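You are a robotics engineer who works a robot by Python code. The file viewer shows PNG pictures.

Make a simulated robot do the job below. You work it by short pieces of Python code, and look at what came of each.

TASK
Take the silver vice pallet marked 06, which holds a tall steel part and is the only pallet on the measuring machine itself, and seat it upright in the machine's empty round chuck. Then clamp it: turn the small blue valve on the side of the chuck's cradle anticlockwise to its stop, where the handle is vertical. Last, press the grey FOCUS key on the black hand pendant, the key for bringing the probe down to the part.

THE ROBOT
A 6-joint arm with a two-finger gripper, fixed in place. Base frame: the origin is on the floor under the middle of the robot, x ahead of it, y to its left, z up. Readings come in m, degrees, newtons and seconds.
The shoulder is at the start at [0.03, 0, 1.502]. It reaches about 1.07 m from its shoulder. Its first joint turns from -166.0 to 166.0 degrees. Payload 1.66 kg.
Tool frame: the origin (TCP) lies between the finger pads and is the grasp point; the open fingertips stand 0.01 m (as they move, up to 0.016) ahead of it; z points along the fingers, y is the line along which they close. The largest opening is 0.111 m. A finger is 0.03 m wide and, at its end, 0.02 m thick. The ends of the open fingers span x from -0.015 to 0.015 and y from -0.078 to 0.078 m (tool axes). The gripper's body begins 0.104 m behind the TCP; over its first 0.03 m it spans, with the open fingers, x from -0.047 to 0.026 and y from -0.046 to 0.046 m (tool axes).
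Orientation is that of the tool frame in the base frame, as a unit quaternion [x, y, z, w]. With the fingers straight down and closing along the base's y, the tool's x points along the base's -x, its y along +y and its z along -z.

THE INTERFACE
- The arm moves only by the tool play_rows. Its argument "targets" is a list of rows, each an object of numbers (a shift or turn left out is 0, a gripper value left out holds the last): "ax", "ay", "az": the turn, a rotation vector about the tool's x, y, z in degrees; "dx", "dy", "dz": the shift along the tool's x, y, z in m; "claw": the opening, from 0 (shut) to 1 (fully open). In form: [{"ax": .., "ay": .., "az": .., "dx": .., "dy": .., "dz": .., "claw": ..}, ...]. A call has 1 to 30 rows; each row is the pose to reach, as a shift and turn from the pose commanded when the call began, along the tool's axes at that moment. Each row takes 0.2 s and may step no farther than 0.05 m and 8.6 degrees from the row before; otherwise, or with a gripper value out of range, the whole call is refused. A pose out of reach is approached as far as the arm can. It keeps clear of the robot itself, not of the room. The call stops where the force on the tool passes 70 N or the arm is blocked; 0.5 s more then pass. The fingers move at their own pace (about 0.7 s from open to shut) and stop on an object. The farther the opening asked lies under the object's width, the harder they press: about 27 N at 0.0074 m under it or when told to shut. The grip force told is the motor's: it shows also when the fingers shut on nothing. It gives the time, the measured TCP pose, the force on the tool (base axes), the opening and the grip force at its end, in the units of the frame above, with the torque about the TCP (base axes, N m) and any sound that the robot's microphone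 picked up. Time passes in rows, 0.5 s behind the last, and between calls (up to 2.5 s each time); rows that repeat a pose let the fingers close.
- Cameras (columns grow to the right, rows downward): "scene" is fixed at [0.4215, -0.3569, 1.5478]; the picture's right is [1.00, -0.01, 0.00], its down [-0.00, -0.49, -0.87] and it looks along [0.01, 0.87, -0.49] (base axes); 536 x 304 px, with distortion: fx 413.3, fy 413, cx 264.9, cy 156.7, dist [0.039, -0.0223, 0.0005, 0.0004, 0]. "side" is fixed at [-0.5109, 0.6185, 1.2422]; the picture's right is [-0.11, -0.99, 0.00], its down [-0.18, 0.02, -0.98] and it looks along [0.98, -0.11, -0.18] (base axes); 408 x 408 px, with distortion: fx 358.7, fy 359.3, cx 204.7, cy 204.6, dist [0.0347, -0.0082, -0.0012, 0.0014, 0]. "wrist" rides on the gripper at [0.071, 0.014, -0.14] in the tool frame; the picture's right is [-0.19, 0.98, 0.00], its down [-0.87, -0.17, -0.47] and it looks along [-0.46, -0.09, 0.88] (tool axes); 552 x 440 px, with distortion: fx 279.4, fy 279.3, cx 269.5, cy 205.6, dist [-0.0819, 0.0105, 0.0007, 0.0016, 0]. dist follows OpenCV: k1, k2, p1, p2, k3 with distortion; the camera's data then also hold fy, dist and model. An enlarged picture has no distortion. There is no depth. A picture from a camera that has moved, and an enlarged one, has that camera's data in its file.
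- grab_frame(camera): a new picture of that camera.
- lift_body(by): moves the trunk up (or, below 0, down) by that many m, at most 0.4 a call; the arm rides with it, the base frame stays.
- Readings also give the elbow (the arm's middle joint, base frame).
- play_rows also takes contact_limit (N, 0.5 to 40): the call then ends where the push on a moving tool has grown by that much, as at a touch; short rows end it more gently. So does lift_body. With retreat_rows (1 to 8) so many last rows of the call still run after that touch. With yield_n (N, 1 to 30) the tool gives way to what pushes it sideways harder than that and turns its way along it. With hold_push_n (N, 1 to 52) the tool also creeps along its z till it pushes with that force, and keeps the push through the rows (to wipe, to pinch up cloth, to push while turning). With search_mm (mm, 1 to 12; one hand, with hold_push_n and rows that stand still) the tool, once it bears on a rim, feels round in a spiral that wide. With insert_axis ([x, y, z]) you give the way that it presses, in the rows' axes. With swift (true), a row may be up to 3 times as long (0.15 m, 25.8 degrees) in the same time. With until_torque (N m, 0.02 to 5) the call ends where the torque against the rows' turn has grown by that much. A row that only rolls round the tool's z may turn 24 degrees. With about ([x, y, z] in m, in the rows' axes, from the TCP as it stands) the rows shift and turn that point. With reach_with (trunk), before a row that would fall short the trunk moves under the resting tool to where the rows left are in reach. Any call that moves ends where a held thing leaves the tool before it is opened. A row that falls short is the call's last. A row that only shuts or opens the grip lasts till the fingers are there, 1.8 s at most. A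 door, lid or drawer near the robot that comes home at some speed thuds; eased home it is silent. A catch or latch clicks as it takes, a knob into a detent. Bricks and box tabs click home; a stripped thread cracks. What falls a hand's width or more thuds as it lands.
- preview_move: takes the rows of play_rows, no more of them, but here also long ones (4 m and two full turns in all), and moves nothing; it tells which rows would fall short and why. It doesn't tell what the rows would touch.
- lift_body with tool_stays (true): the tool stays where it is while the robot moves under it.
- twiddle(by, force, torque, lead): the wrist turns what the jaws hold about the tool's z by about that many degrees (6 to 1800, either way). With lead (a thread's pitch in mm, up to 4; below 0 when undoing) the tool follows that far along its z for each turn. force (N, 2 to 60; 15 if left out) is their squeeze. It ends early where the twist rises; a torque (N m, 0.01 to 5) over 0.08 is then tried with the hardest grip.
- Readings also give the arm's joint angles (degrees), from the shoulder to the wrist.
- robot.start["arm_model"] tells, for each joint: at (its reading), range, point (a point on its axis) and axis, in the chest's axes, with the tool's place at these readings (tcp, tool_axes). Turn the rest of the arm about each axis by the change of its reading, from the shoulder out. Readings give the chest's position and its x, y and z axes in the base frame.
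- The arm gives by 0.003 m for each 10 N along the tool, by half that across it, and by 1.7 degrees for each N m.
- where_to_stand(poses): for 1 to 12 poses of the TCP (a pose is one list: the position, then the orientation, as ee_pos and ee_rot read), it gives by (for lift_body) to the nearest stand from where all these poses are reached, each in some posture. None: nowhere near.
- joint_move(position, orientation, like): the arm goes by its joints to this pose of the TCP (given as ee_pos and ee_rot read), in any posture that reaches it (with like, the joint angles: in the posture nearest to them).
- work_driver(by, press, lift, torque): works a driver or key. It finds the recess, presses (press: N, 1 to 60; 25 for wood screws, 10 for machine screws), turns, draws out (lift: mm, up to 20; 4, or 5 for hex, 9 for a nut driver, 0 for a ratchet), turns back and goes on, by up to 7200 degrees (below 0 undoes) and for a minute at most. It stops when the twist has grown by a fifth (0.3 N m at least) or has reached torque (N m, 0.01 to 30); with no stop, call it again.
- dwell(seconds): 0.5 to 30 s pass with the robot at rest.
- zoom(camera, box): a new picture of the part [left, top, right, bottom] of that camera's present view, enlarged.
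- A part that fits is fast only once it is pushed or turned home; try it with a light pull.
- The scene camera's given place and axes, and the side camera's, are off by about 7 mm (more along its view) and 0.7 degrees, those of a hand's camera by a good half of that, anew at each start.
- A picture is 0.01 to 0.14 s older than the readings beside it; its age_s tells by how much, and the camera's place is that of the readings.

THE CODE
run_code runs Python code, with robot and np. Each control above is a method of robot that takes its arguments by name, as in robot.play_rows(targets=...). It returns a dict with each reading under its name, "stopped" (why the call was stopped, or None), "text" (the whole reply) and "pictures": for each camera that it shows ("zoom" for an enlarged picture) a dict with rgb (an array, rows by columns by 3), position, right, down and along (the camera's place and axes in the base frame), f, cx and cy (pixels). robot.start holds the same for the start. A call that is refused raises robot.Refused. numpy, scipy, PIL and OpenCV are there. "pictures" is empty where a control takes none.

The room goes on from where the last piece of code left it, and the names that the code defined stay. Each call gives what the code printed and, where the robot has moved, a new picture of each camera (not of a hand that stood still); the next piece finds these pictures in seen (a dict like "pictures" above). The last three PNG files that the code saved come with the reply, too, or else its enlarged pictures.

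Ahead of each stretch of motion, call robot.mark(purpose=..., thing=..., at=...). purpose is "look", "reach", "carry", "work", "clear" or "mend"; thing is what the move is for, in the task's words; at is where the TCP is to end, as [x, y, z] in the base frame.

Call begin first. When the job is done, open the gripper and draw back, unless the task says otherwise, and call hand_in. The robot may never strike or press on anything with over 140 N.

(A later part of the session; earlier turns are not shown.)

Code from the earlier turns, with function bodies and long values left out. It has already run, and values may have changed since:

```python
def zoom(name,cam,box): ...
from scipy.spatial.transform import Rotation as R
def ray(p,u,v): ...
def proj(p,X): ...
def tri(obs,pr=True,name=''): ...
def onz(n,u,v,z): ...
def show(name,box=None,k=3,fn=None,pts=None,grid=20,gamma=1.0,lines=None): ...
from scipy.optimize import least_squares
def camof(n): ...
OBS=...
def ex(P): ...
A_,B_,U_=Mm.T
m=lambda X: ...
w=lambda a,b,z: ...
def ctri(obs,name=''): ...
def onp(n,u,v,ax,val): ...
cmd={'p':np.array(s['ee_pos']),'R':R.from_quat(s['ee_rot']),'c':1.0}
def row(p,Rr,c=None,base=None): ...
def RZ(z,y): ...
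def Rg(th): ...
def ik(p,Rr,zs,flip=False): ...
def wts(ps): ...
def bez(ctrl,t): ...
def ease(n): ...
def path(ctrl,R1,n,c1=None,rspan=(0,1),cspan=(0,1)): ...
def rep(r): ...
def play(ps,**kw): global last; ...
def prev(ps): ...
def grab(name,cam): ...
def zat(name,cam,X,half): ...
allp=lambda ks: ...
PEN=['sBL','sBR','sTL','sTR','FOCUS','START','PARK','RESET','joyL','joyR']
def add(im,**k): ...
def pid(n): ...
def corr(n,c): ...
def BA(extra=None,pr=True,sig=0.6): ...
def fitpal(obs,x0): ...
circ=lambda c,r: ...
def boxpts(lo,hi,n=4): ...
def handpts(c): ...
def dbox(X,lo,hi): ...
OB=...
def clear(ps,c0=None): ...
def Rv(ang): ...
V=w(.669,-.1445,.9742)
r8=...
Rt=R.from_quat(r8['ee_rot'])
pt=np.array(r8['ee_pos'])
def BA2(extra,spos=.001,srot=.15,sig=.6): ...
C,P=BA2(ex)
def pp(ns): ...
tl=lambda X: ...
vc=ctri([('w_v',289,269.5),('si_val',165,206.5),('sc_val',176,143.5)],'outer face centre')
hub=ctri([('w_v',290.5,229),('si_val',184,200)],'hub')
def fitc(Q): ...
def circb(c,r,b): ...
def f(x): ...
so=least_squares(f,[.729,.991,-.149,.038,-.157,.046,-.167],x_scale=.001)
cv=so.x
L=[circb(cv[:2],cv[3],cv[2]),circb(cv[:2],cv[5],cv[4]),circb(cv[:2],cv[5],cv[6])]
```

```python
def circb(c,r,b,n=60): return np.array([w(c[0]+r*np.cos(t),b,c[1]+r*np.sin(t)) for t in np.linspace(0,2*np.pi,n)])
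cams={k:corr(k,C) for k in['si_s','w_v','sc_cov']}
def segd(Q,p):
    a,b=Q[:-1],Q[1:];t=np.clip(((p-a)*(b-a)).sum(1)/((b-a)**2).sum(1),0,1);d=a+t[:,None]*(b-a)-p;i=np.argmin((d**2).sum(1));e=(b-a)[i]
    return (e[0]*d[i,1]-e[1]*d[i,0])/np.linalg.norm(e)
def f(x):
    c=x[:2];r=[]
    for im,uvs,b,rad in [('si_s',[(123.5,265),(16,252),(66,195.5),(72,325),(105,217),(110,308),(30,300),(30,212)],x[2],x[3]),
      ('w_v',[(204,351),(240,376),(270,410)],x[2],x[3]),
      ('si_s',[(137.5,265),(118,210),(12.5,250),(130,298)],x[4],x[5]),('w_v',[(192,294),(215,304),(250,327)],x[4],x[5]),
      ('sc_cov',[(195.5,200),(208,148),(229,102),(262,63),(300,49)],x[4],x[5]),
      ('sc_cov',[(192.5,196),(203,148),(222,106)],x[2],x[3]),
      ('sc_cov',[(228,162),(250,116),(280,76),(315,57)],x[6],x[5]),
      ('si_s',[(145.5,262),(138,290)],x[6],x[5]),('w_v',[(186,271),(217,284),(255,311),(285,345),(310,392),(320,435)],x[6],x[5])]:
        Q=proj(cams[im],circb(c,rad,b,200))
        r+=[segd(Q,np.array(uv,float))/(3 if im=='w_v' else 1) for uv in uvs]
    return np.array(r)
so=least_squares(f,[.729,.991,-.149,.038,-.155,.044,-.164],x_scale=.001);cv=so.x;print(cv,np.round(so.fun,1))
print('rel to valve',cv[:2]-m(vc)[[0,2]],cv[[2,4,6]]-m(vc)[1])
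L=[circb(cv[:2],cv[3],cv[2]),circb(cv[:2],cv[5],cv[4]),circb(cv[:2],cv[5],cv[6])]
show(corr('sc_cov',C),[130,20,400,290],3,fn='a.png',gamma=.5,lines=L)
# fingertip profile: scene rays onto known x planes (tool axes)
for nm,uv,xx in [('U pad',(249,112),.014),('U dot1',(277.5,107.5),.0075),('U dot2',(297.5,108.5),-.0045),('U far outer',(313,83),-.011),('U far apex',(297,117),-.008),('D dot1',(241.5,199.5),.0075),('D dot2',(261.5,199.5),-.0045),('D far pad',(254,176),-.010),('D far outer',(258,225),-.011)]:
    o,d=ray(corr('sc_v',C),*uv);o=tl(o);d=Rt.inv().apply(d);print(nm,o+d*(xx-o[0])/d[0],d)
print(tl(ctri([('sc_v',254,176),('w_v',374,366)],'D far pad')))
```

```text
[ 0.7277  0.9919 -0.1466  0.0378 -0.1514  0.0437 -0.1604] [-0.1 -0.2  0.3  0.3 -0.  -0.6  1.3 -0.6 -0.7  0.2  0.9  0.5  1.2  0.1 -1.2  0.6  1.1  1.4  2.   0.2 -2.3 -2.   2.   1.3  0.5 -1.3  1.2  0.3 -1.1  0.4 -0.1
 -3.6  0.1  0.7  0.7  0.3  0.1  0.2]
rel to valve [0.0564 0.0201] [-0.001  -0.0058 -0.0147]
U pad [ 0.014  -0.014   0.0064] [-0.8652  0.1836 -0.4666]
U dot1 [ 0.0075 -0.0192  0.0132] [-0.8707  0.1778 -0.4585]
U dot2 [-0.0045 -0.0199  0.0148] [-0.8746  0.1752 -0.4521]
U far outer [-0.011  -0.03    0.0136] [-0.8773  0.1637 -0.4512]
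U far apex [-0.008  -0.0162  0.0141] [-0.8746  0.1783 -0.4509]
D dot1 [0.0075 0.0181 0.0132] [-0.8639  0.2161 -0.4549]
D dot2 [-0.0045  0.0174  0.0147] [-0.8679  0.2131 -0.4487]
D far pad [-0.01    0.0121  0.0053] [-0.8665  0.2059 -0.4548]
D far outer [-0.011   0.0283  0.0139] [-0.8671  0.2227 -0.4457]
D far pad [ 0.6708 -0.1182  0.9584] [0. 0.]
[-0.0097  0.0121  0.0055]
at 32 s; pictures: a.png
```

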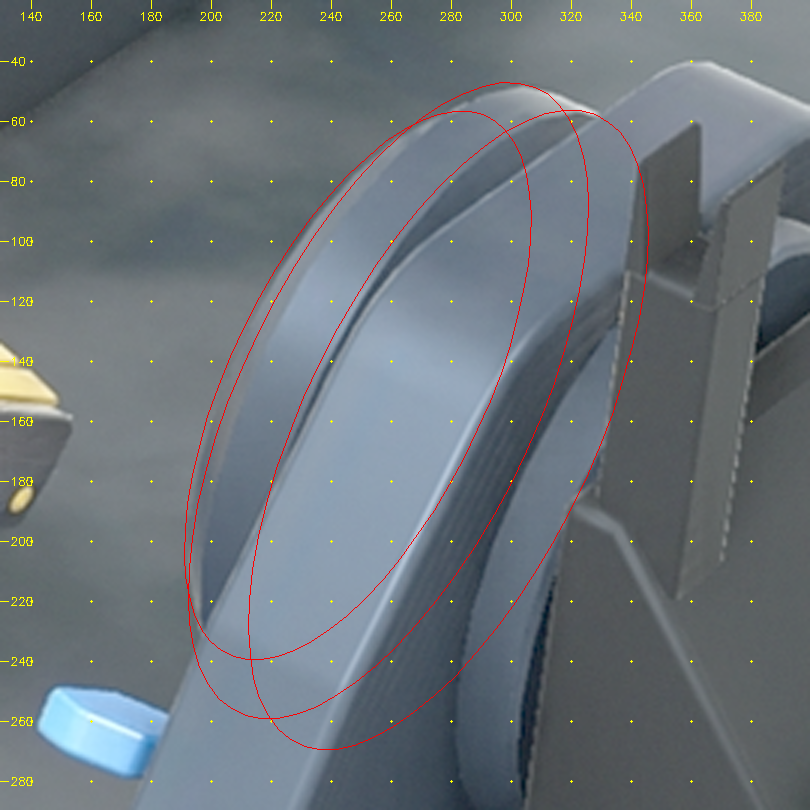

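```python
tv=lambda ph:np.cos(np.radians(ph))*A_-np.sin(np.radians(ph))*U_
nv=lambda ph:np.sin(np.radians(ph))*A_+np.cos(np.radians(ph))*U_
for nm,o in [('if top',[('w_v',261,196),('sc_val',198,152.5),('si_val',186,190)]),('if bot',[('w_v',294,189),('sc_val',193,166),('si_val',192,200.5)]),('mid top',[('w_v',262,216),('sc_val',178,144)]),('ob top',[('w_v',285,314),('sc_val',188,137),('si_val',151.5,207)]),('ob bot',[('w_v',320,309),('si_val',156,218)])]:
    X=ctri(o,nm)-vc;print('   t,n,b',np.round(np.array([X@tv(30),X@nv(30),X@B_])*1000,1))
# valve centre in the arm's own readings, taken relative to the fingertips as seen
fc=np.array([.0021,-.0008,0])
VC=pt+Rt.apply(tl(vc)-fc);print('VC',m(VC))
def Rf(pf):
    x=-nv(pf);return RZ(-B_,np.cross(-B_,x))
WT,HT,FX=.0085,.003,.0140
def vpose(ph,pf,depth=-.0015):
    c=VC-WT*tv(ph)-HT*nv(ph)
    return (c-FX*nv(pf)+.0095*tv(pf)-depth*B_,Rf(pf),0.)
p_s=vpose(5,52)
pin=path([p_s[0]+.022*B_-.004*nv(52),p_s[0]-.004*nv(52),p_s[0]],p_s[1],11,0.,rspan=(0,.8),cspan=(0,.4))
turn=[vpose(ph,np.interp(ph,[5,30,90,110],[52,57,96,97])) for ph in np.arange(12,97,7)]
clear(pin+turn);prev(pin+turn)
print([round(np.degrees((a[1].inv()*b[1]).magnitude()),1) for a,b in zip(pin[:-1],pin[1:])])
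```

```text
if top [ 0.6656 -0.1589  0.979 ] [0.7 0.7 0.9]
   t,n,b [ -8.6   3.4 -13.3]
if bot [ 0.6625 -0.1593  0.974 ] [0.6 0.1 0.6]
   t,n,b [ -8.8  -2.5 -13.7]
mid top [ 0.6651 -0.1506  0.9785] [0.6 0.6]
   t,n,b [-8.7  2.6 -5. ]
ob top [ 0.6795 -0.1453  0.9701] [0.3 0.1 0.4]
   t,n,b [8.  2.6 0.3]
ob bot [ 0.677  -0.146   0.9644] [0.2 0.2]
   t,n,b [ 8.6 -3.6 -0.4]
VC [ 0.6727 -0.1456  0.9701]
[ 0.6681 -0.1132  0.9724] 0.19 [('col1', 28), ('col0', 29)] [-59.  68. 141. -90. 104. -26.]
[ 0.6666 -0.1145  0.9697] 0.15 [('col0', 22), ('col1', 31)] [-59.  68. 141. -90. 104. -20.]
[ 0.6648 -0.1164  0.9664] 0.1 [('col0', 14), ('col1', 36)] [-59.  69. 142. -90. 104. -12.]
[ 0.6629 -0.119   0.9627] 0.04 [('col0', 5), ('cheek2', 33)] [-58.  69. 143. -90. 103.  -3.]
[ 0.6609 -0.1223  0.959 ] 0.0 [('col0', 7), ('col1', 27)] [-58.  69. 143. -90. 103.   7.]
[ 0.6592 -0.1263  0.9558] 0.0 [('col0', 17), ('col1', 20)] [-58.  69. 144. -90. 103.  18.]
[ 0.658  -0.1308  0.9532] 0.0 [('table', 14), ('col1', 16)] [-57.  69. 144. -90. 102.  28.]
[ 0.6573 -0.1353  0.9515] 0.0 [('table', 3), ('col1', 14)] [-57.  69. 145. -90. 102.  37.]
[ 0.6571 -0.1395  0.9508] 0.0 [('table', 1), ('cheek3', 12)] [-57.  69. 145. -90. 102.  38.]
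[ 0.6577 -0.1428  0.9509] 0.0 [('table', 1), ('cheek2', 9)] [-56.  69. 145. -90. 101.  38.]
[ 0.6588 -0.1441  0.9517] 0.0 [('table', 2), ('cheek2', 8)] [-56.  69. 145. -90. 101.  38.]
[ 0.6582 -0.1441  0.9529] 0.0 [('table', 4), ('cheek2', 8)] [-56.  69. 145. -90. 101.  37.]
[ 0.6578 -0.1441  0.9542] 0.0 [('table', 7), ('cheek1', 8)] [-56.  69. 145. -90. 101.  35.]
[ 0.6574 -0.1441  0.9554] 0.0 [('cheek2', 8), ('cheek3', 8)] [-56.  69. 145. -90. 101.  34.]
[ 0.6569 -0.1441  0.9568] 0.0 [('cheek3', 8), ('cheek4', 8)] [-56.  68. 145. -90. 101.  31.]
[ 0.656  -0.1441  0.9585] 0.0 [('cheek3', 8), ('cheek4', 8)] [-56.  68. 145. -90. 101.  26.]
[ 0.6553 -0.1441  0.9602] 0.0 [('cheek3', 8), ('cheek4', 8)] [-56.  68. 145. -90. 101.  22.]
[ 0.6548 -0.1441  0.9619] 0.0 [('cheek2', 8), ('cheek3', 8)] [-56.  68. 145. -90. 101.  17.]
[ 0.6545 -0.1441  0.9637] 0.0 [('cheek2', 8), ('cheek3', 8)] [-56.  67. 145. -90. 101.  13.]
[ 0.6543 -0.1441  0.9654] 0.0 [('cheek2', 8), ('cheek3', 8)] [-56.  67. 145. -90. 101.   8.]
[ 0.6543 -0.1441  0.9671] 0.0 [('cheek2', 8), ('cheek3', 8)] [-56.  67. 144. -90. 101.   4.]
[ 0.6545 -0.1441  0.9688] 0.0 [('cheek3', 8), ('cheek4', 8)] [-56.  67. 144. -90. 101.  -1.]
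[ 0.6548 -0.1441  0.9704] 0.0 [('cheek2', 8), ('cheek3', 8)] [-56.  67. 144. -90. 101.  -5.]
[ 0.6557 -0.1441  0.9709] 0.0 [('cheek3', 8), ('cheek4', 8)] [-56.  67. 144. -90. 101.  -6.]
every row is in reach
[np.float64(6.2), np.float64(8.0), np.float64(9.2), np.float64(10.0), np.float64(10.2), np.float64(10.0), np.float64(9.2), np.float64(1.2), np.float64(0.0), np.float64(0.0)]
at 32 s; pictures: scene, wrist, side
```

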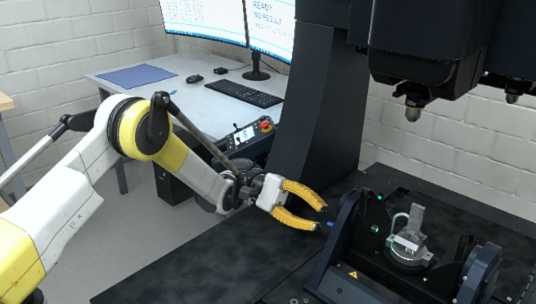

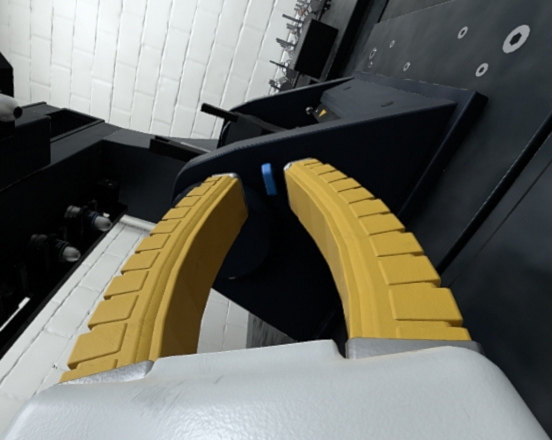

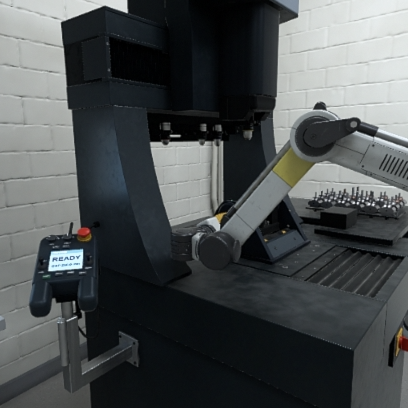

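```python
def Rf(pf,lean=10):
    x=-nv(pf);z=-B_*np.cos(np.radians(lean))+tv(pf)*np.sin(np.radians(lean));return RZ(z,np.cross(z,x))
def vpose(ph,pf):
    c=VC-WT*tv(ph)-HT*nv(ph)-.0075*B_
    Rr=Rf(pf);return (c-Rr.apply([-FX,-.0095,.0070]),Rr,0.)
p_s=vpose(2,54)
pin=path([p_s[0]+.024*B_-.003*nv(54),p_s[0]+.006*B_-.002*nv(54),p_s[0]],p_s[1],12,0.,rspan=(0,.95),cspan=(0,.3))
clear(pin)
if prev(pin).startswith('every'):
    robot.mark(purpose='reach',thing='small blue valve',at=p_s[0].tolist())
    r9=play(pin)
    zat('w_v3','wrist',vc,70)
    zat('sc_v3','scene',vc,45)
    zat('si_v3','side',vc,34)
    show(corr('w_v3',C),None,1.5,fn='a.png',gamma=.6,grid=40,pts=[vc])
    show(corr('sc_v3',C),[120,30,420,290],3.5,fn='b.png',gamma=.7,pts=[vc])
    show(corr('si_v3',C),None,1.5,fn='c.png',gamma=.7,grid=40,pts=[vc])
```

```text
[ 0.6681 -0.1131  0.9726] 0.19 [('col1', 29), ('col0', 31)] [-59.  68. 141. -90. 104. -27.]
[ 0.6667 -0.114   0.9703] 0.14 [('col0', 26), ('col1', 32)] [-59.  68. 141. -89. 104. -22.]
[ 0.665  -0.1155  0.9673] 0.08 [('col0', 21), ('cheek3', 35)] [-59.  67. 141. -88. 103. -16.]
[ 0.663  -0.1175  0.964 ] 0.01 [('col0', 17), ('cheek3', 33)] [-58.  67. 142. -87. 103. -10.]
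[ 0.6611 -0.1202  0.9606] 0.0 [('col0', 16), ('cheek3', 30)] [-58.  66. 143. -86. 102.  -2.]
[ 0.6593 -0.1236  0.9575] 0.0 [('col0', 21), ('cheek3', 26)] [-58.  65. 143. -85. 101.   6.]
[ 0.6579 -0.1276  0.955 ] 0.0 [('cheek3', 22), ('cheek2', 22)] [-58.  65. 144. -84. 100.  14.]
[ 0.6571 -0.1319  0.9532] 0.0 [('cheek3', 17), ('cheek2', 17)] [-57.  64. 145. -83.  99.  21.]
[ 0.6567 -0.1362  0.9523] 0.0 [('cheek2', 13), ('cheek3', 13)] [-57.  63. 146. -83.  98.  28.]
[ 0.6569 -0.1399  0.9521] 0.0 [('cheek2', 9), ('cheek3', 9)] [-57.  63. 146. -82.  96.  33.]
[ 0.6572 -0.1428  0.9523] 0.0 [('cheek2', 6), ('cheek3', 6)] [-57.  62. 146. -82.  96.  37.]
[ 0.6576 -0.1446  0.9526] 0.0 [('cheek2', 4), ('cheek3', 4)] [-56.  62. 146. -82.  95.  37.]
every row is in reach
stopped: None | m [ 0.6569 -0.1442  0.9521] | F(m) [-1.7678 -0.6364 -0.3   ] | M(m) [-0.0071 -0.0354  0.01  ] | w 0.0 18.7 | q [-56.3, 62.7, 0.0, 146.6, -82.0, 95.5, 37.2] [-0.0004, -0.0004, 1.1015]
["joints allow a turn about the tool's z of: [130.0, -210.0]"]
  err mm [-0.7034  0.3432 -0.4699] deg [-0.2442  0.0221 -0.3648]
w_v3 3.89 times; it has an f, cx and cy of its own (443, 552, 3)
sc_v3 5.98 times; it has an f, cx and cy of its own (306, 536, 3)
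si_v3 6.01 times; it has an f, cx and cy of its own (408, 408, 3)
at 35 s; pictures: scene, wrist, side, a.png, b.png, c.png
```

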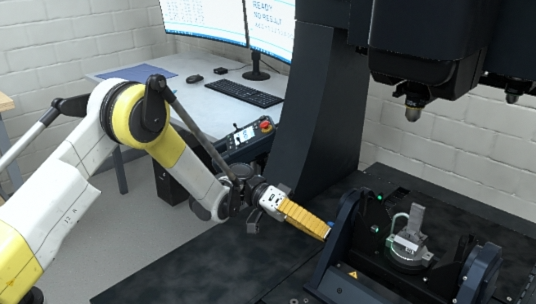

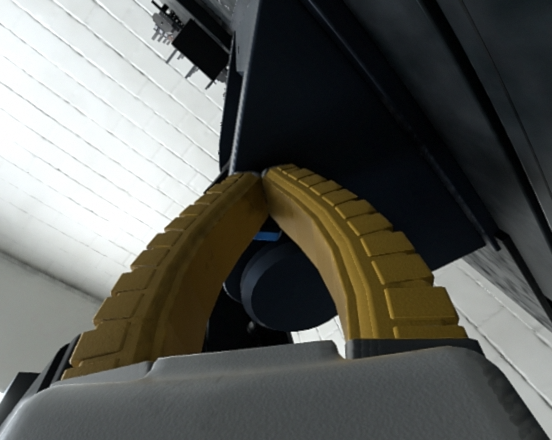

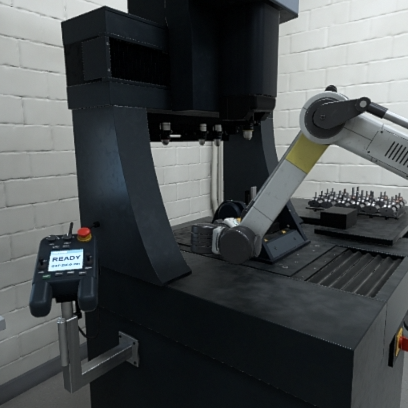

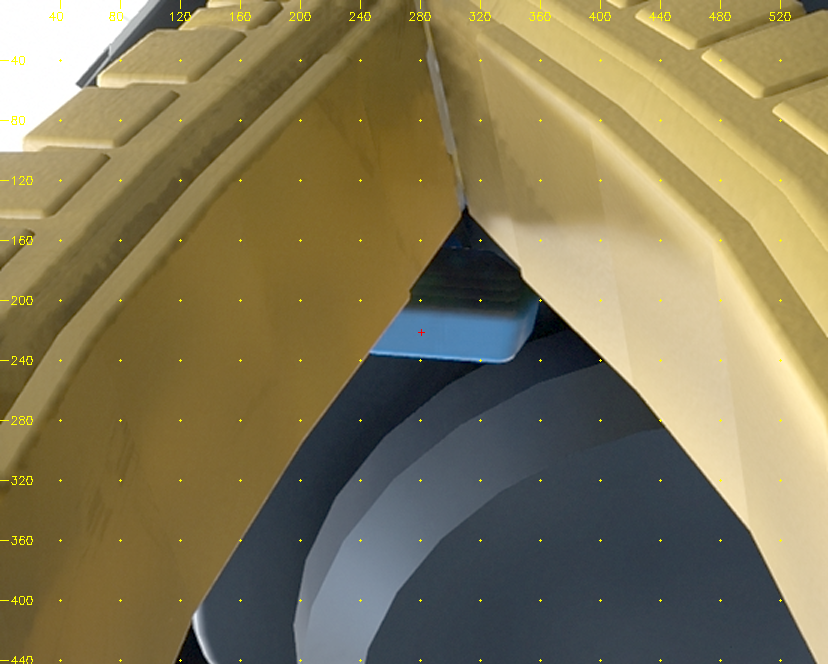

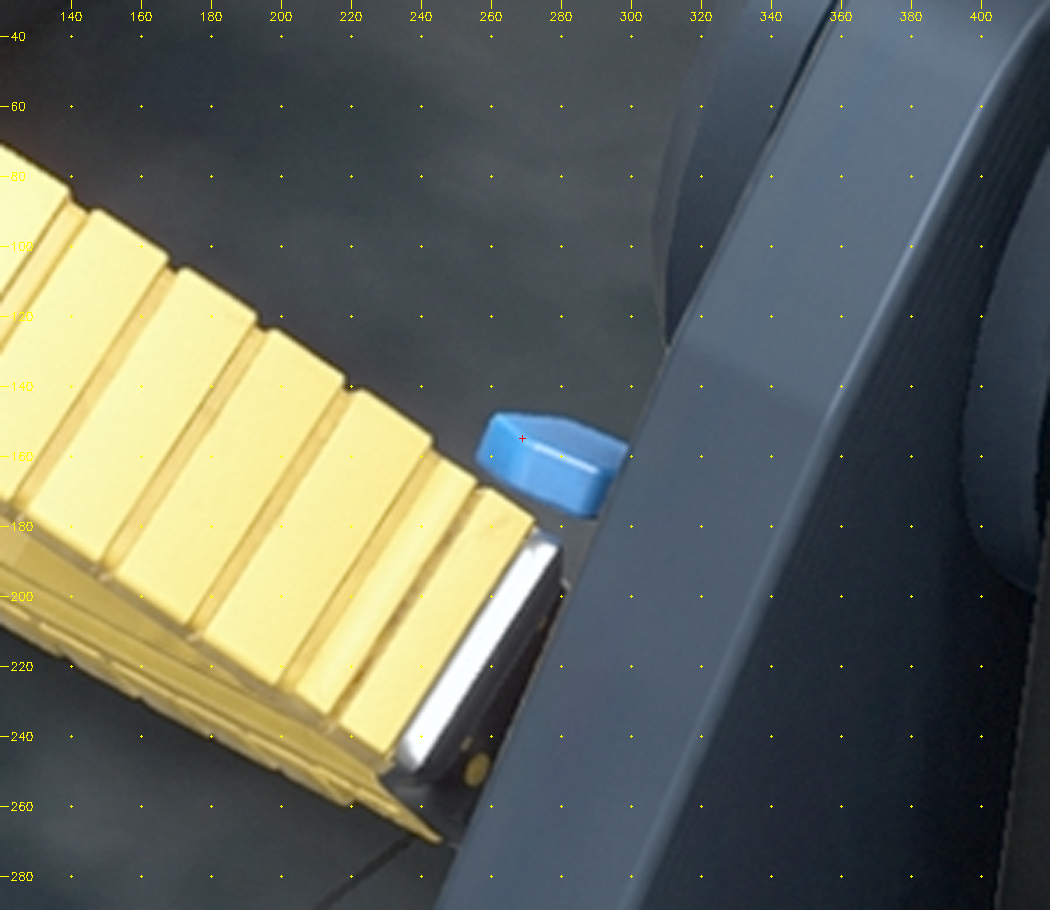

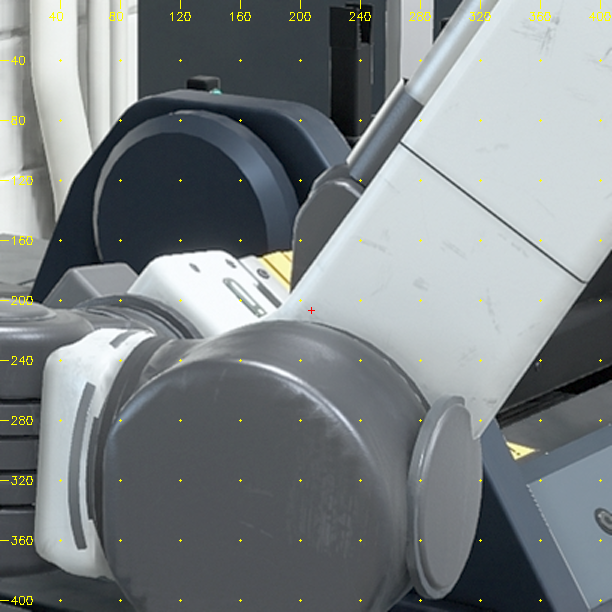

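```python
turn=[vpose(ph,np.interp(ph,[2,30,90],[54,59,97])) for ph in np.linspace(10,90,13)]
pe=turn[-1]
turn+=[(pe[0]+d*A_,pe[1],0.) for d in(.001,.002,.003,.004)]
robot.mark(purpose='work',thing='small blue valve, turned anticlockwise to its stop',at=pe[0].tolist())
r10=play(turn,contact_limit=12)
zat('w_v4','wrist',vc,70)
zat('sc_v4','scene',vc,45)
zat('si_p4','side',P['sTL'],45)
def tabL(ph):
    return [np.array([vc+t*tv(ph)+n*nv(ph)+b*B_ for t,b in[(-.0087,-.0135),(-.0087,-.003),(-.006,0),(.006,0),(.0087,-.003),(.0087,-.0135),(-.0087,-.0135)]]) for n in(-.003,.003)]
show(corr('w_v4',C),[160,100,400,340],4,fn='a.png',gamma=.6,grid=20,lines=tabL(90))
show(corr('sc_v4',C),[190,80,350,230],6,fn='b.png',gamma=.7,lines=tabL(90))
show(corr('si_p4',C),None,1.5,fn='c.png',grid=0)
```

```text
stopped: None | m [ 0.654  -0.1453  0.9718] | F(m) [-11.243   2.192   0.7  ] | M(m) [-0.     -0.0566  0.01  ] | w 0.0 19.7 | q [-55.8, 61.8, 0.0, 140.2, -79.9, 101.9, -4.8] [-0.0009, -0.0006, 1.1038]
["joints allow a turn about the tool's z of: [170.0, -160.0]", 'heard: click']
  err mm [-4.856  -0.7175 -0.4126] deg [-0.1331 -0.1721  0.0562]
w_v4 3.90 times; it has an f, cx and cy of its own (443, 552, 3)
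sc_v4 5.98 times; it has an f, cx and cy of its own (306, 536, 3)
si_p4 4.56 times; it has an f, cx and cy of its own (408, 408, 3)
at 39 s; pictures: scene, wrist, side, a.png, b.png, c.png
```

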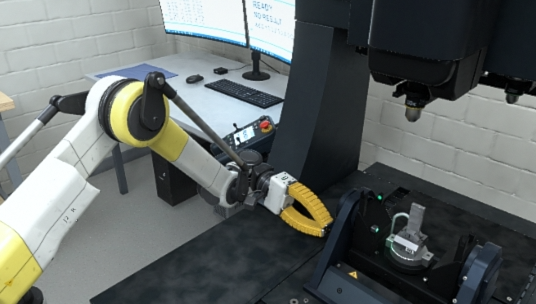

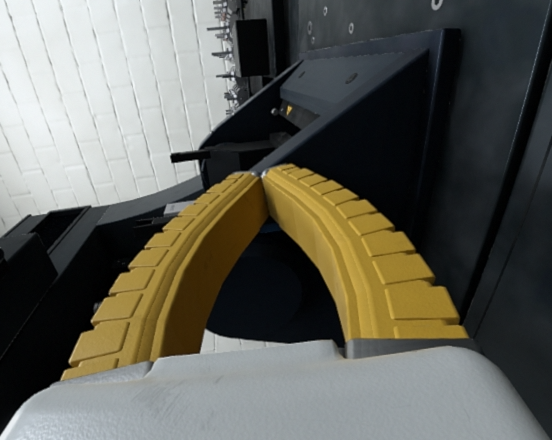

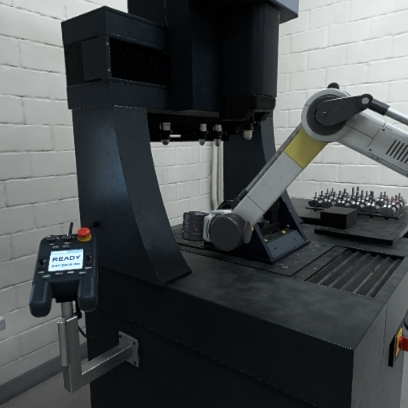

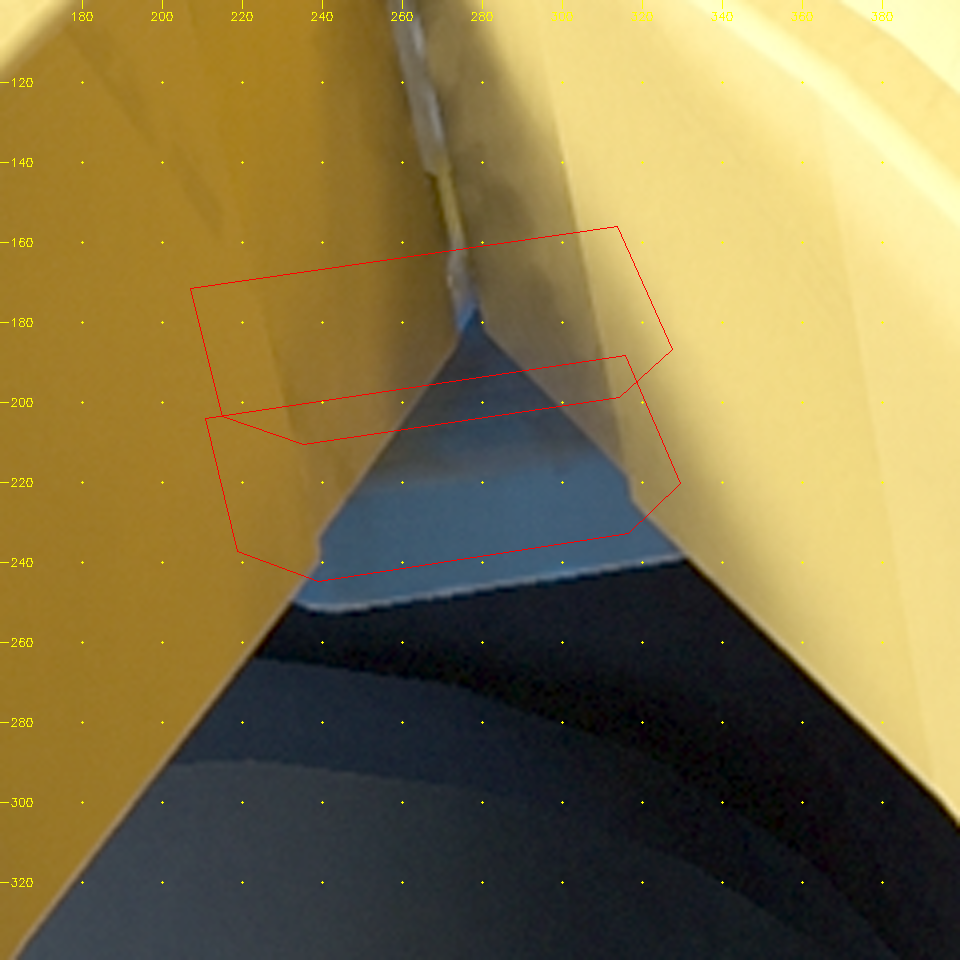

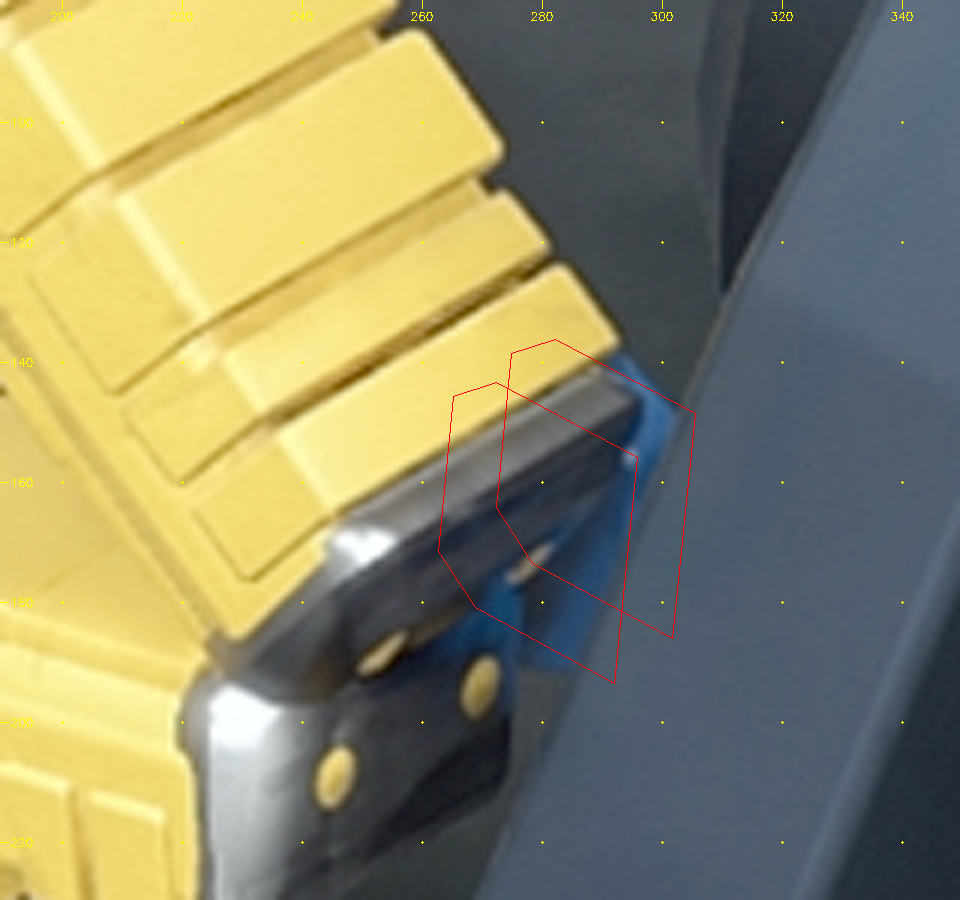

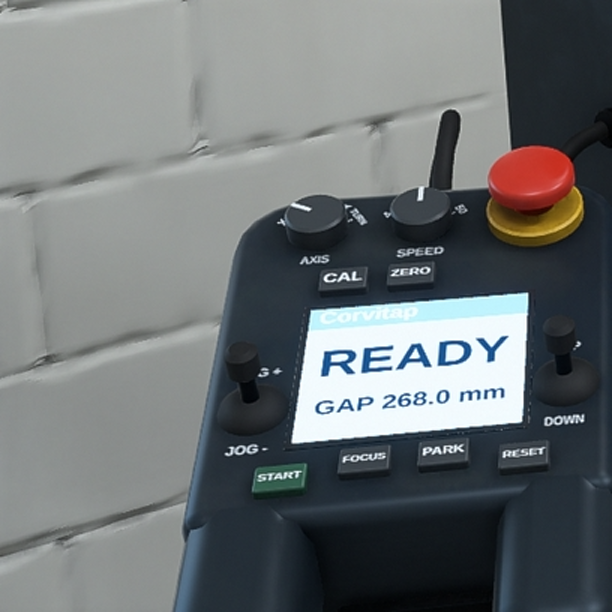

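```python
rr=(P['sBR']-P['sBL']+P['sTR']-P['sTL']);rr/=np.linalg.norm(rr)
uu=(P['sTL']-P['sBL']+P['sTR']-P['sBR']);uu-=rr*(uu@rr);uu/=np.linalg.norm(uu);nn=np.cross(rr,uu)
PF=np.stack([rr,uu,nn],1);K=P['FOCUS'].copy();pf=lambda X:(np.array(X)-K)@PF
print(PF.T)
for k in PEN: print(k,np.round(pf(P[k])*1000,1))
zk=-nn-np.tan(np.radians(28))*rr+np.tan(np.radians(15))*uu
RK=RZ(zk,-uu);print('x.r',RK.as_matrix()[:,0]@rr,m(RK.as_matrix().T))
TIP=np.array([.012,.0135,.0135])
KP=K-RK.apply(TIP)
OB['pend']=([.70,.27,.8],[1.0,.47,.90]);OB['joyR']=(m(P['joyR'])-[.008,.008,.03],m(P['joyR'])+.008);OB['joyL']=(m(P['joyL'])-[.008,.008,.03],m(P['joyL'])+.008)
save=dict(cmd)
b0=cmd['p']-.008*A_+.002*B_;b1=b0-.004*A_+.012*B_
pre=[(b0,cmd['R'],0.),(b1,cmd['R'],0.)]
cmd['p']=b1
pk=pre+path([b1+.10*B_,w(.67,.10,1.03),w(.70,.30,1.05),KP+.08*nn,KP+.016*nn],RK,24,0.,rspan=(.05,.85))
cmd.update(save)
clear(pk);prev(pk+[(KP-.005*nn,RK)])
print(max(np.degrees((a[1].inv()*b[1]).magnitude()) for a,b in zip(pk[:-1],pk[1:])),max(np.linalg.norm(a[0]-b[0]) for a,b in zip(pk[:-1],pk[1:])))
```

```text
[[ 0.1382 -0.9904  0.0019]
 [ 0.889   0.1249  0.4406]
 [-0.4366 -0.0593  0.8977]]
sBL [-25.4  13.3  -3.3]
sBR [51.8 13.3 -3.4]
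sTL [-25.3  81.5  -3.4]
sTR [51.9 81.5 -3.3]
FOCUS [0. 0. 0.]
START [-27.1  -4.9  -0.1]
PARK [26.1 -0.1  0.1]
RESET [53.  -4.9 -0.1]
joyL [-39.6  31.8  25.2]
joyR [66.5 31.7 24.9]
x.r 0.8829475928589272 [[-0.3674 -0.8299 -0.4198]
 [-0.5613  0.5578 -0.6114]
 [ 0.7416  0.011  -0.6707]]
[ 0.6509 -0.1426  0.9722] 0.0 [('cheek3', 6), ('cheek4', 6)] [-56.  61. 141. -80. 102.  -5.]
[ 0.6469 -0.1306  0.9722] 0.0 [('cheek3', 18), ('cheek4', 18)] [-57.  61. 141. -80. 103.  -5.]
[ 0.647  -0.1198  0.9725] 0.0 [('cheek3', 29), ('cheek4', 29)] [-58.  61. 140. -80. 104.  -5.]
[ 0.6474 -0.1053  0.9735] 0.0 [('cheek3', 43), ('cheek4', 43)] [-59.  61. 140. -80. 105.  -4.]
[ 0.6483 -0.0875  0.9756] 0.0 [('col0', 54), ('col1', 57)] [-61.  60. 139. -78. 105.  -4.]
[ 0.6499 -0.0669  0.9788] 0.0 [('col0', 65), ('col1', 66)] [-63.  58. 139. -76. 104.  -3.]
[ 0.6522 -0.0436  0.983 ] 0.0 [('col1', 74), ('col0', 75)] [-65.  56. 139. -74. 102.  -3.]
[ 0.6553 -0.0182  0.9881] 0.0 [('col1', 80), ('col0', 87)] [-67.  54. 138. -71. 100.  -2.]
[0.6593 0.0091 0.9936] 0.0 [('col1', 88), ('col0', 90)] [-69.  51. 136. -68.  98.  -1.]
[0.6642 0.0379 0.9995] 0.0 [('col1', 79), ('col0', 87)] [-71.  49. 135. -65.  95.  -1.]
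[0.6702 0.068  1.0052] 0.0 [('col1', 76), ('col0', 89)] [-73.  47. 133. -63.  92.  -0.]
[0.6772 0.099  1.0106] 0.0 [('col1', 72), ('col2', 83)] [-74.  45. 131. -60.  89.   0.]
[0.6853 0.1305 1.0155] 0.0 [('col1', 69), ('col2', 74)] [-76.  44. 130. -57.  85.   0.]
[0.6946 0.1622 1.0196] 0.0 [('col2', 64), ('col1', 67)] [-77.  43. 128. -54.  81.   0.]
[0.7051 0.1936 1.0228] 0.0 [('col2', 59), ('col1', 79)] [-78.  42. 126. -51.  76.  -0.]
[0.7168 0.2243 1.0248] 0.0 [('col2', 71), ('col1', 88)] [-78.  42. 124. -48.  72.  -1.]
[0.7295 0.2539 1.0256] 0.0 [('col2', 80), ('joyR', 89)] [-79.  43. 123. -45.  67.  -3.]
[0.7433 0.2818 1.025 ] 0.0 [('joyR', 70), ('pend', 97)] [-79.  44. 121. -42.  63.  -5.]
[0.758  0.3077 1.0229] 0.0 [('joyR', 58), ('pend', 94)] [-78.  45. 120. -38.  58.  -7.]
[0.7733 0.3311 1.0192] 0.0 [('joyR', 48), ('pend', 90)] [-78.  47. 119. -34.  54. -10.]
[0.7888 0.3513 1.0139] 0.0 [('joyR', 34), ('pend', 85)] [-77.  50. 118. -30.  51. -13.]
[0.8042 0.3679 1.0068] 0.0 [('joyR', 33), ('joyL', 67)] [-78.  53. 116. -30.  51. -13.]
[0.8187 0.3802 0.9979] 0.0 [('joyR', 36), ('joyL', 48)] [-78.  57. 114. -31.  51. -12.]
[0.8312 0.3875 0.9875] 0.0 [('joyL', 30), ('joyR', 41)] [-78.  60. 112. -30.  51. -12.]
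[0.8403 0.3897 0.9765] 0.0 [('joyL', 16), ('joyR', 41)] [-78.  63. 112. -30.  51. -13.]
[0.8452 0.3882 0.967 ] 0.0 [('joyL', 8), ('pend', 38)] [-77.  64. 112. -30.  51. -13.]
every row is in reach
5.875287424843689 0.033248661047239544
at 39 s; pictures: scene, wrist, side
```

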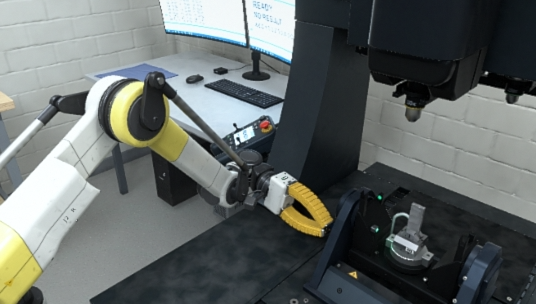

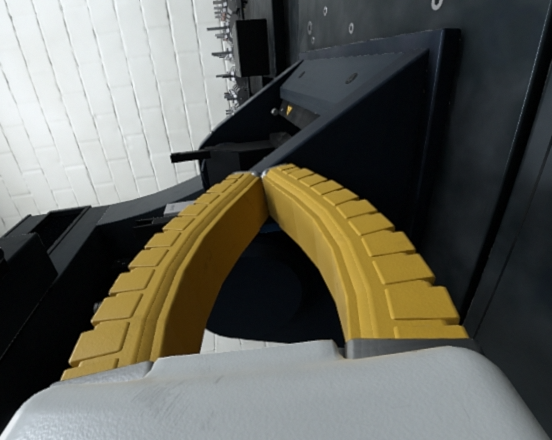

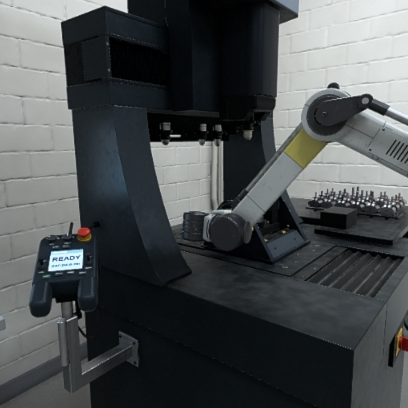

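```python
b2=b1+.014*B_
robot.mark(purpose='clear',thing='small blue valve',at=b2.tolist())
play(pre+[(b2,cmd['R'],0.)])
pk=path([b2+.09*B_,w(.67,.10,1.03),w(.70,.30,1.05),KP+.08*nn+.005*rr,KP+.014*nn],RK,22,0.,rspan=(0.02,.85))
if prev(pk).startswith('every'):
    robot.mark(purpose='reach',thing='grey FOCUS key on the hand pendant',at=KP.tolist())
    r11=play(pk)
    zat('w_k','wrist',K+.005*nn,110)
    zat('si_k','side',K+.012*nn,34)
    zat('sc_k','scene',K+.012*nn,45)
    show(corr('w_k',C),None,2,fn='a.png',gamma=.7,pts=allp(PEN))
    show(corr('si_k',C),None,2.5,fn='b.png',gamma=.7,pts=[K,K+.007*nn,K+.014*nn])
    show(corr('sc_k',C),[130,30,410,280],3.5,fn='c.png',gamma=.7,pts=[K,K+.007*nn,K+.014*nn])
```

```text
stopped: None | m [ 0.6451 -0.1169  0.9729] | F(m) [ 0.4243 -0.      0.3   ] | M(m) [-0.0141  0.0283 -0.01  ] | w 0.0 19.2 | q [-58.4, 61.3, 0.0, 140.8, -79.8, 104.3, -4.4] [0.0001, 0.001, 1.1034]
["joints allow a turn about the tool's z of: [170.0, -160.0]"]
  err mm [-1.7655 -0.2918  0.6874] deg [ 0.0982 -0.2641  0.0649]
every row is in reach
stopped: None | m [0.8432 0.3868 0.965 ] | F(m) [-0.2828  0.4243  0.5   ] | M(m) [-0.0212 -0.0354 -0.03  ] | w 0.0 18.8 | q [-77.5, 64.5, 0.0, 112.6, -30.4, 51.1, -12.8] [0.0002, 0.0009, 1.1034]
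["joints allow a turn about the tool's z of: [180.0, -160.0]"]
  err mm [-2.7675 -0.8367 -0.2352] deg [-0.2236 -0.0107 -0.2818]
w_k 2.42 times; it has an f, cx and cy of its own (443, 552, 3)
si_k 6.03 times; it has an f, cx and cy of its own (408, 408, 3)
sc_k 5.96 times; it has an f, cx and cy of its own (306, 536, 3)
at 44 s; pictures: scene, wrist, side, a.png, b.png, c.png
```

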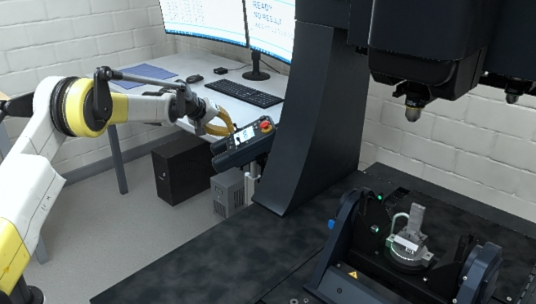

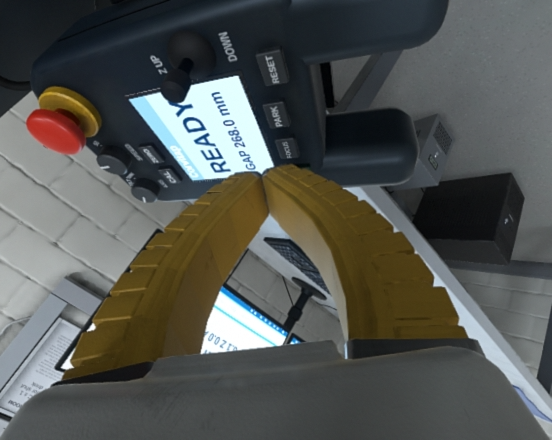

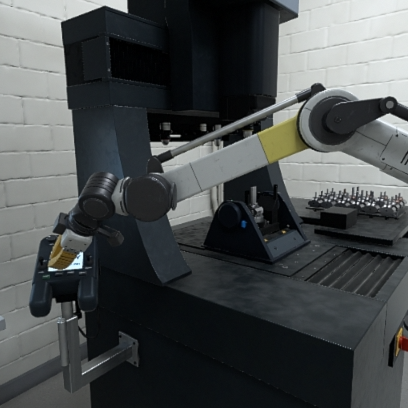

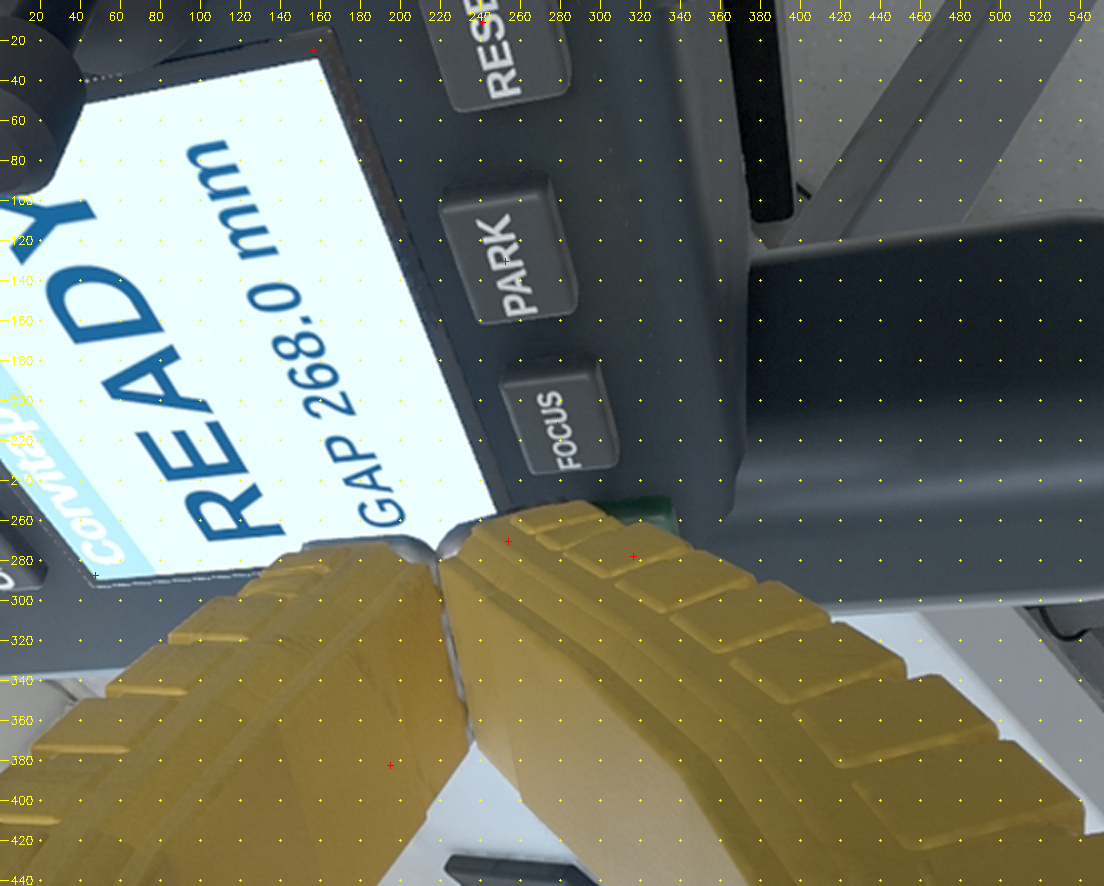

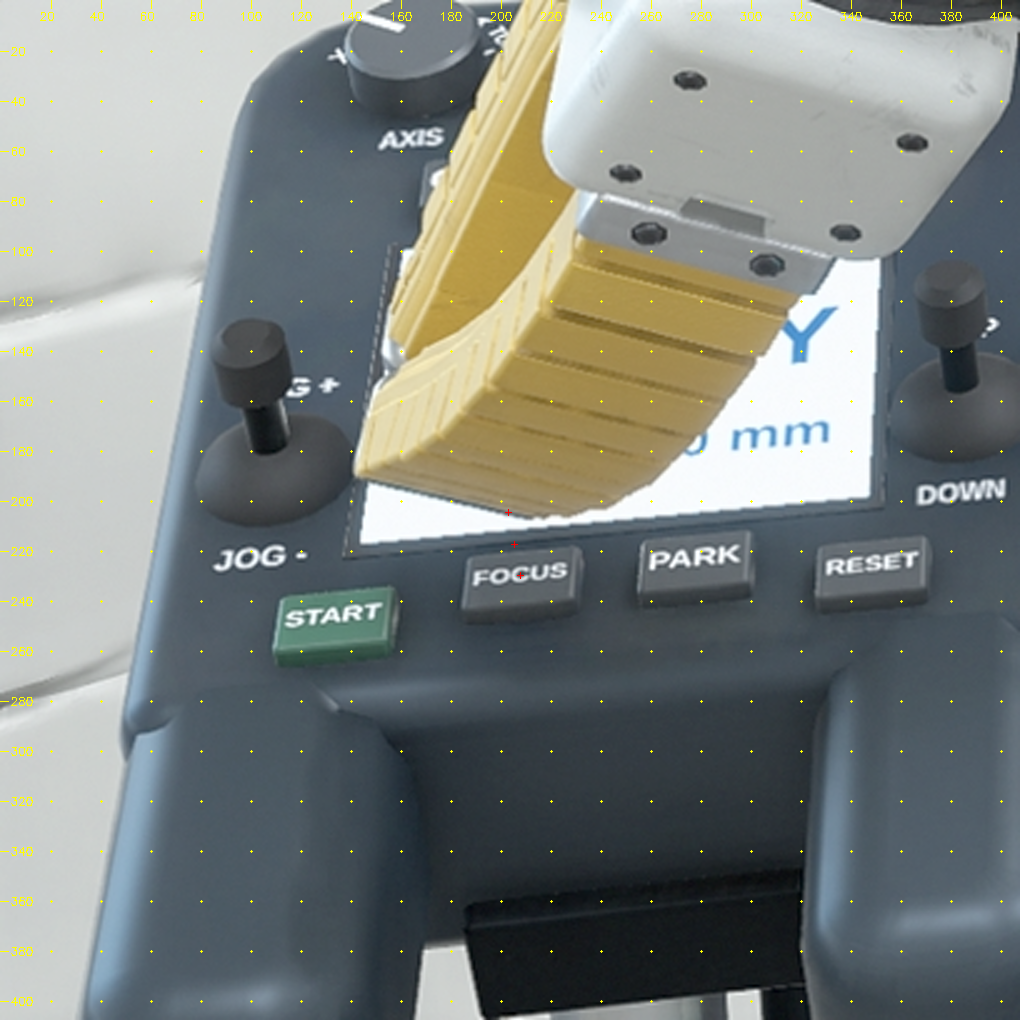

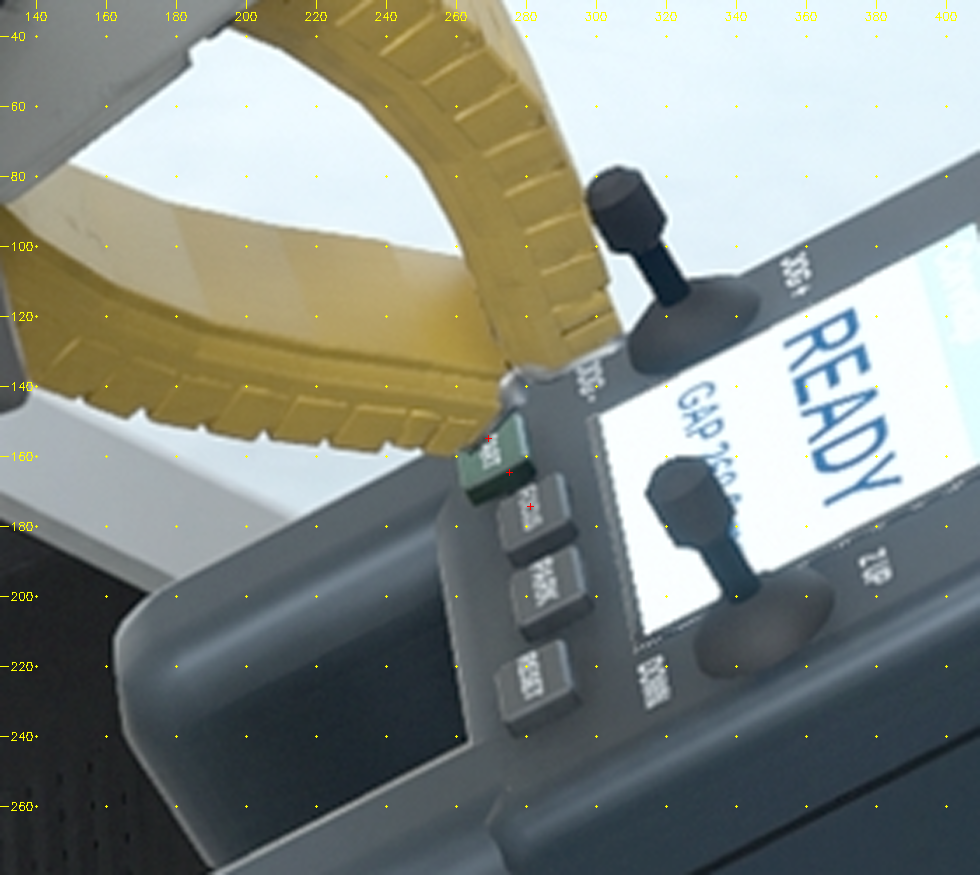

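```python
zat('si_v5','side',w(.70,-.23,1.0),34)
zat('sc_v5','scene',vc,45)
show(corr('si_v5',C),None,2,fn='a.png',gamma=.7,grid=0)
u,v=proj(corr('si_v5',C),vc)[0].astype(int)
show(corr('si_v5',C),[u-35,v-35,u+45,v+35],9,fn='b.png',gamma=.7,grid=0,lines=tabL(90))
show(corr('sc_v5',C),[220,110,330,210],7,fn='c.png',gamma=.7,grid=0,lines=tabL(90))
Rt=R.from_quat(r11['ee_rot']);pt=np.array(r11['ee_pos'])
print('tip by readings',pf(pt+Rt.apply(TIP))*1000)
print('pad joint',pf(ctri([('sc_k',274,136),('w_k',218-2,281-4)]))*1000, pf(pt+Rt.apply([.012,0,.005]))*1000)
print('corner',pf(ctri([('sc_k',262,157),('w_k',291-2,250-4)]))*1000)
print('other corner',pf(ctri([('sc_k',308,127),('w_k',152-2,273-4)]))*1000)
print('far pad joint',pf(ctri([('si_k',160,146),('w_k',236-2,370-4)]))*1000)
```

```text
si_v5 6.01 times; it has an f, cx and cy of its own (408, 408, 3)
sc_v5 5.98 times; it has an f, cx and cy of its own (306, 536, 3)
tip by readings [ 2.401  -1.5952 14.5256]
 [0.84   0.3758 0.9591] [0.2 0.2]
pad joint [10.0458  9.4631 27.3511] [ 7.7291  9.5436 24.6271]
 [0.8385 0.3853 0.9424] [1. 1.]
corner [ 3.3511 -4.1251 15.4445]
 [0.8565 0.3663 0.9618] [0. 0.]
other corner [ 7.7334 27.6154 21.495 ]
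 [0.8521 0.3961 0.968 ] [0.2 0.2]
far pad joint [-13.4665  11.0686  36.5506]
at 44 s; pictures: a.png, b.png, c.png
```

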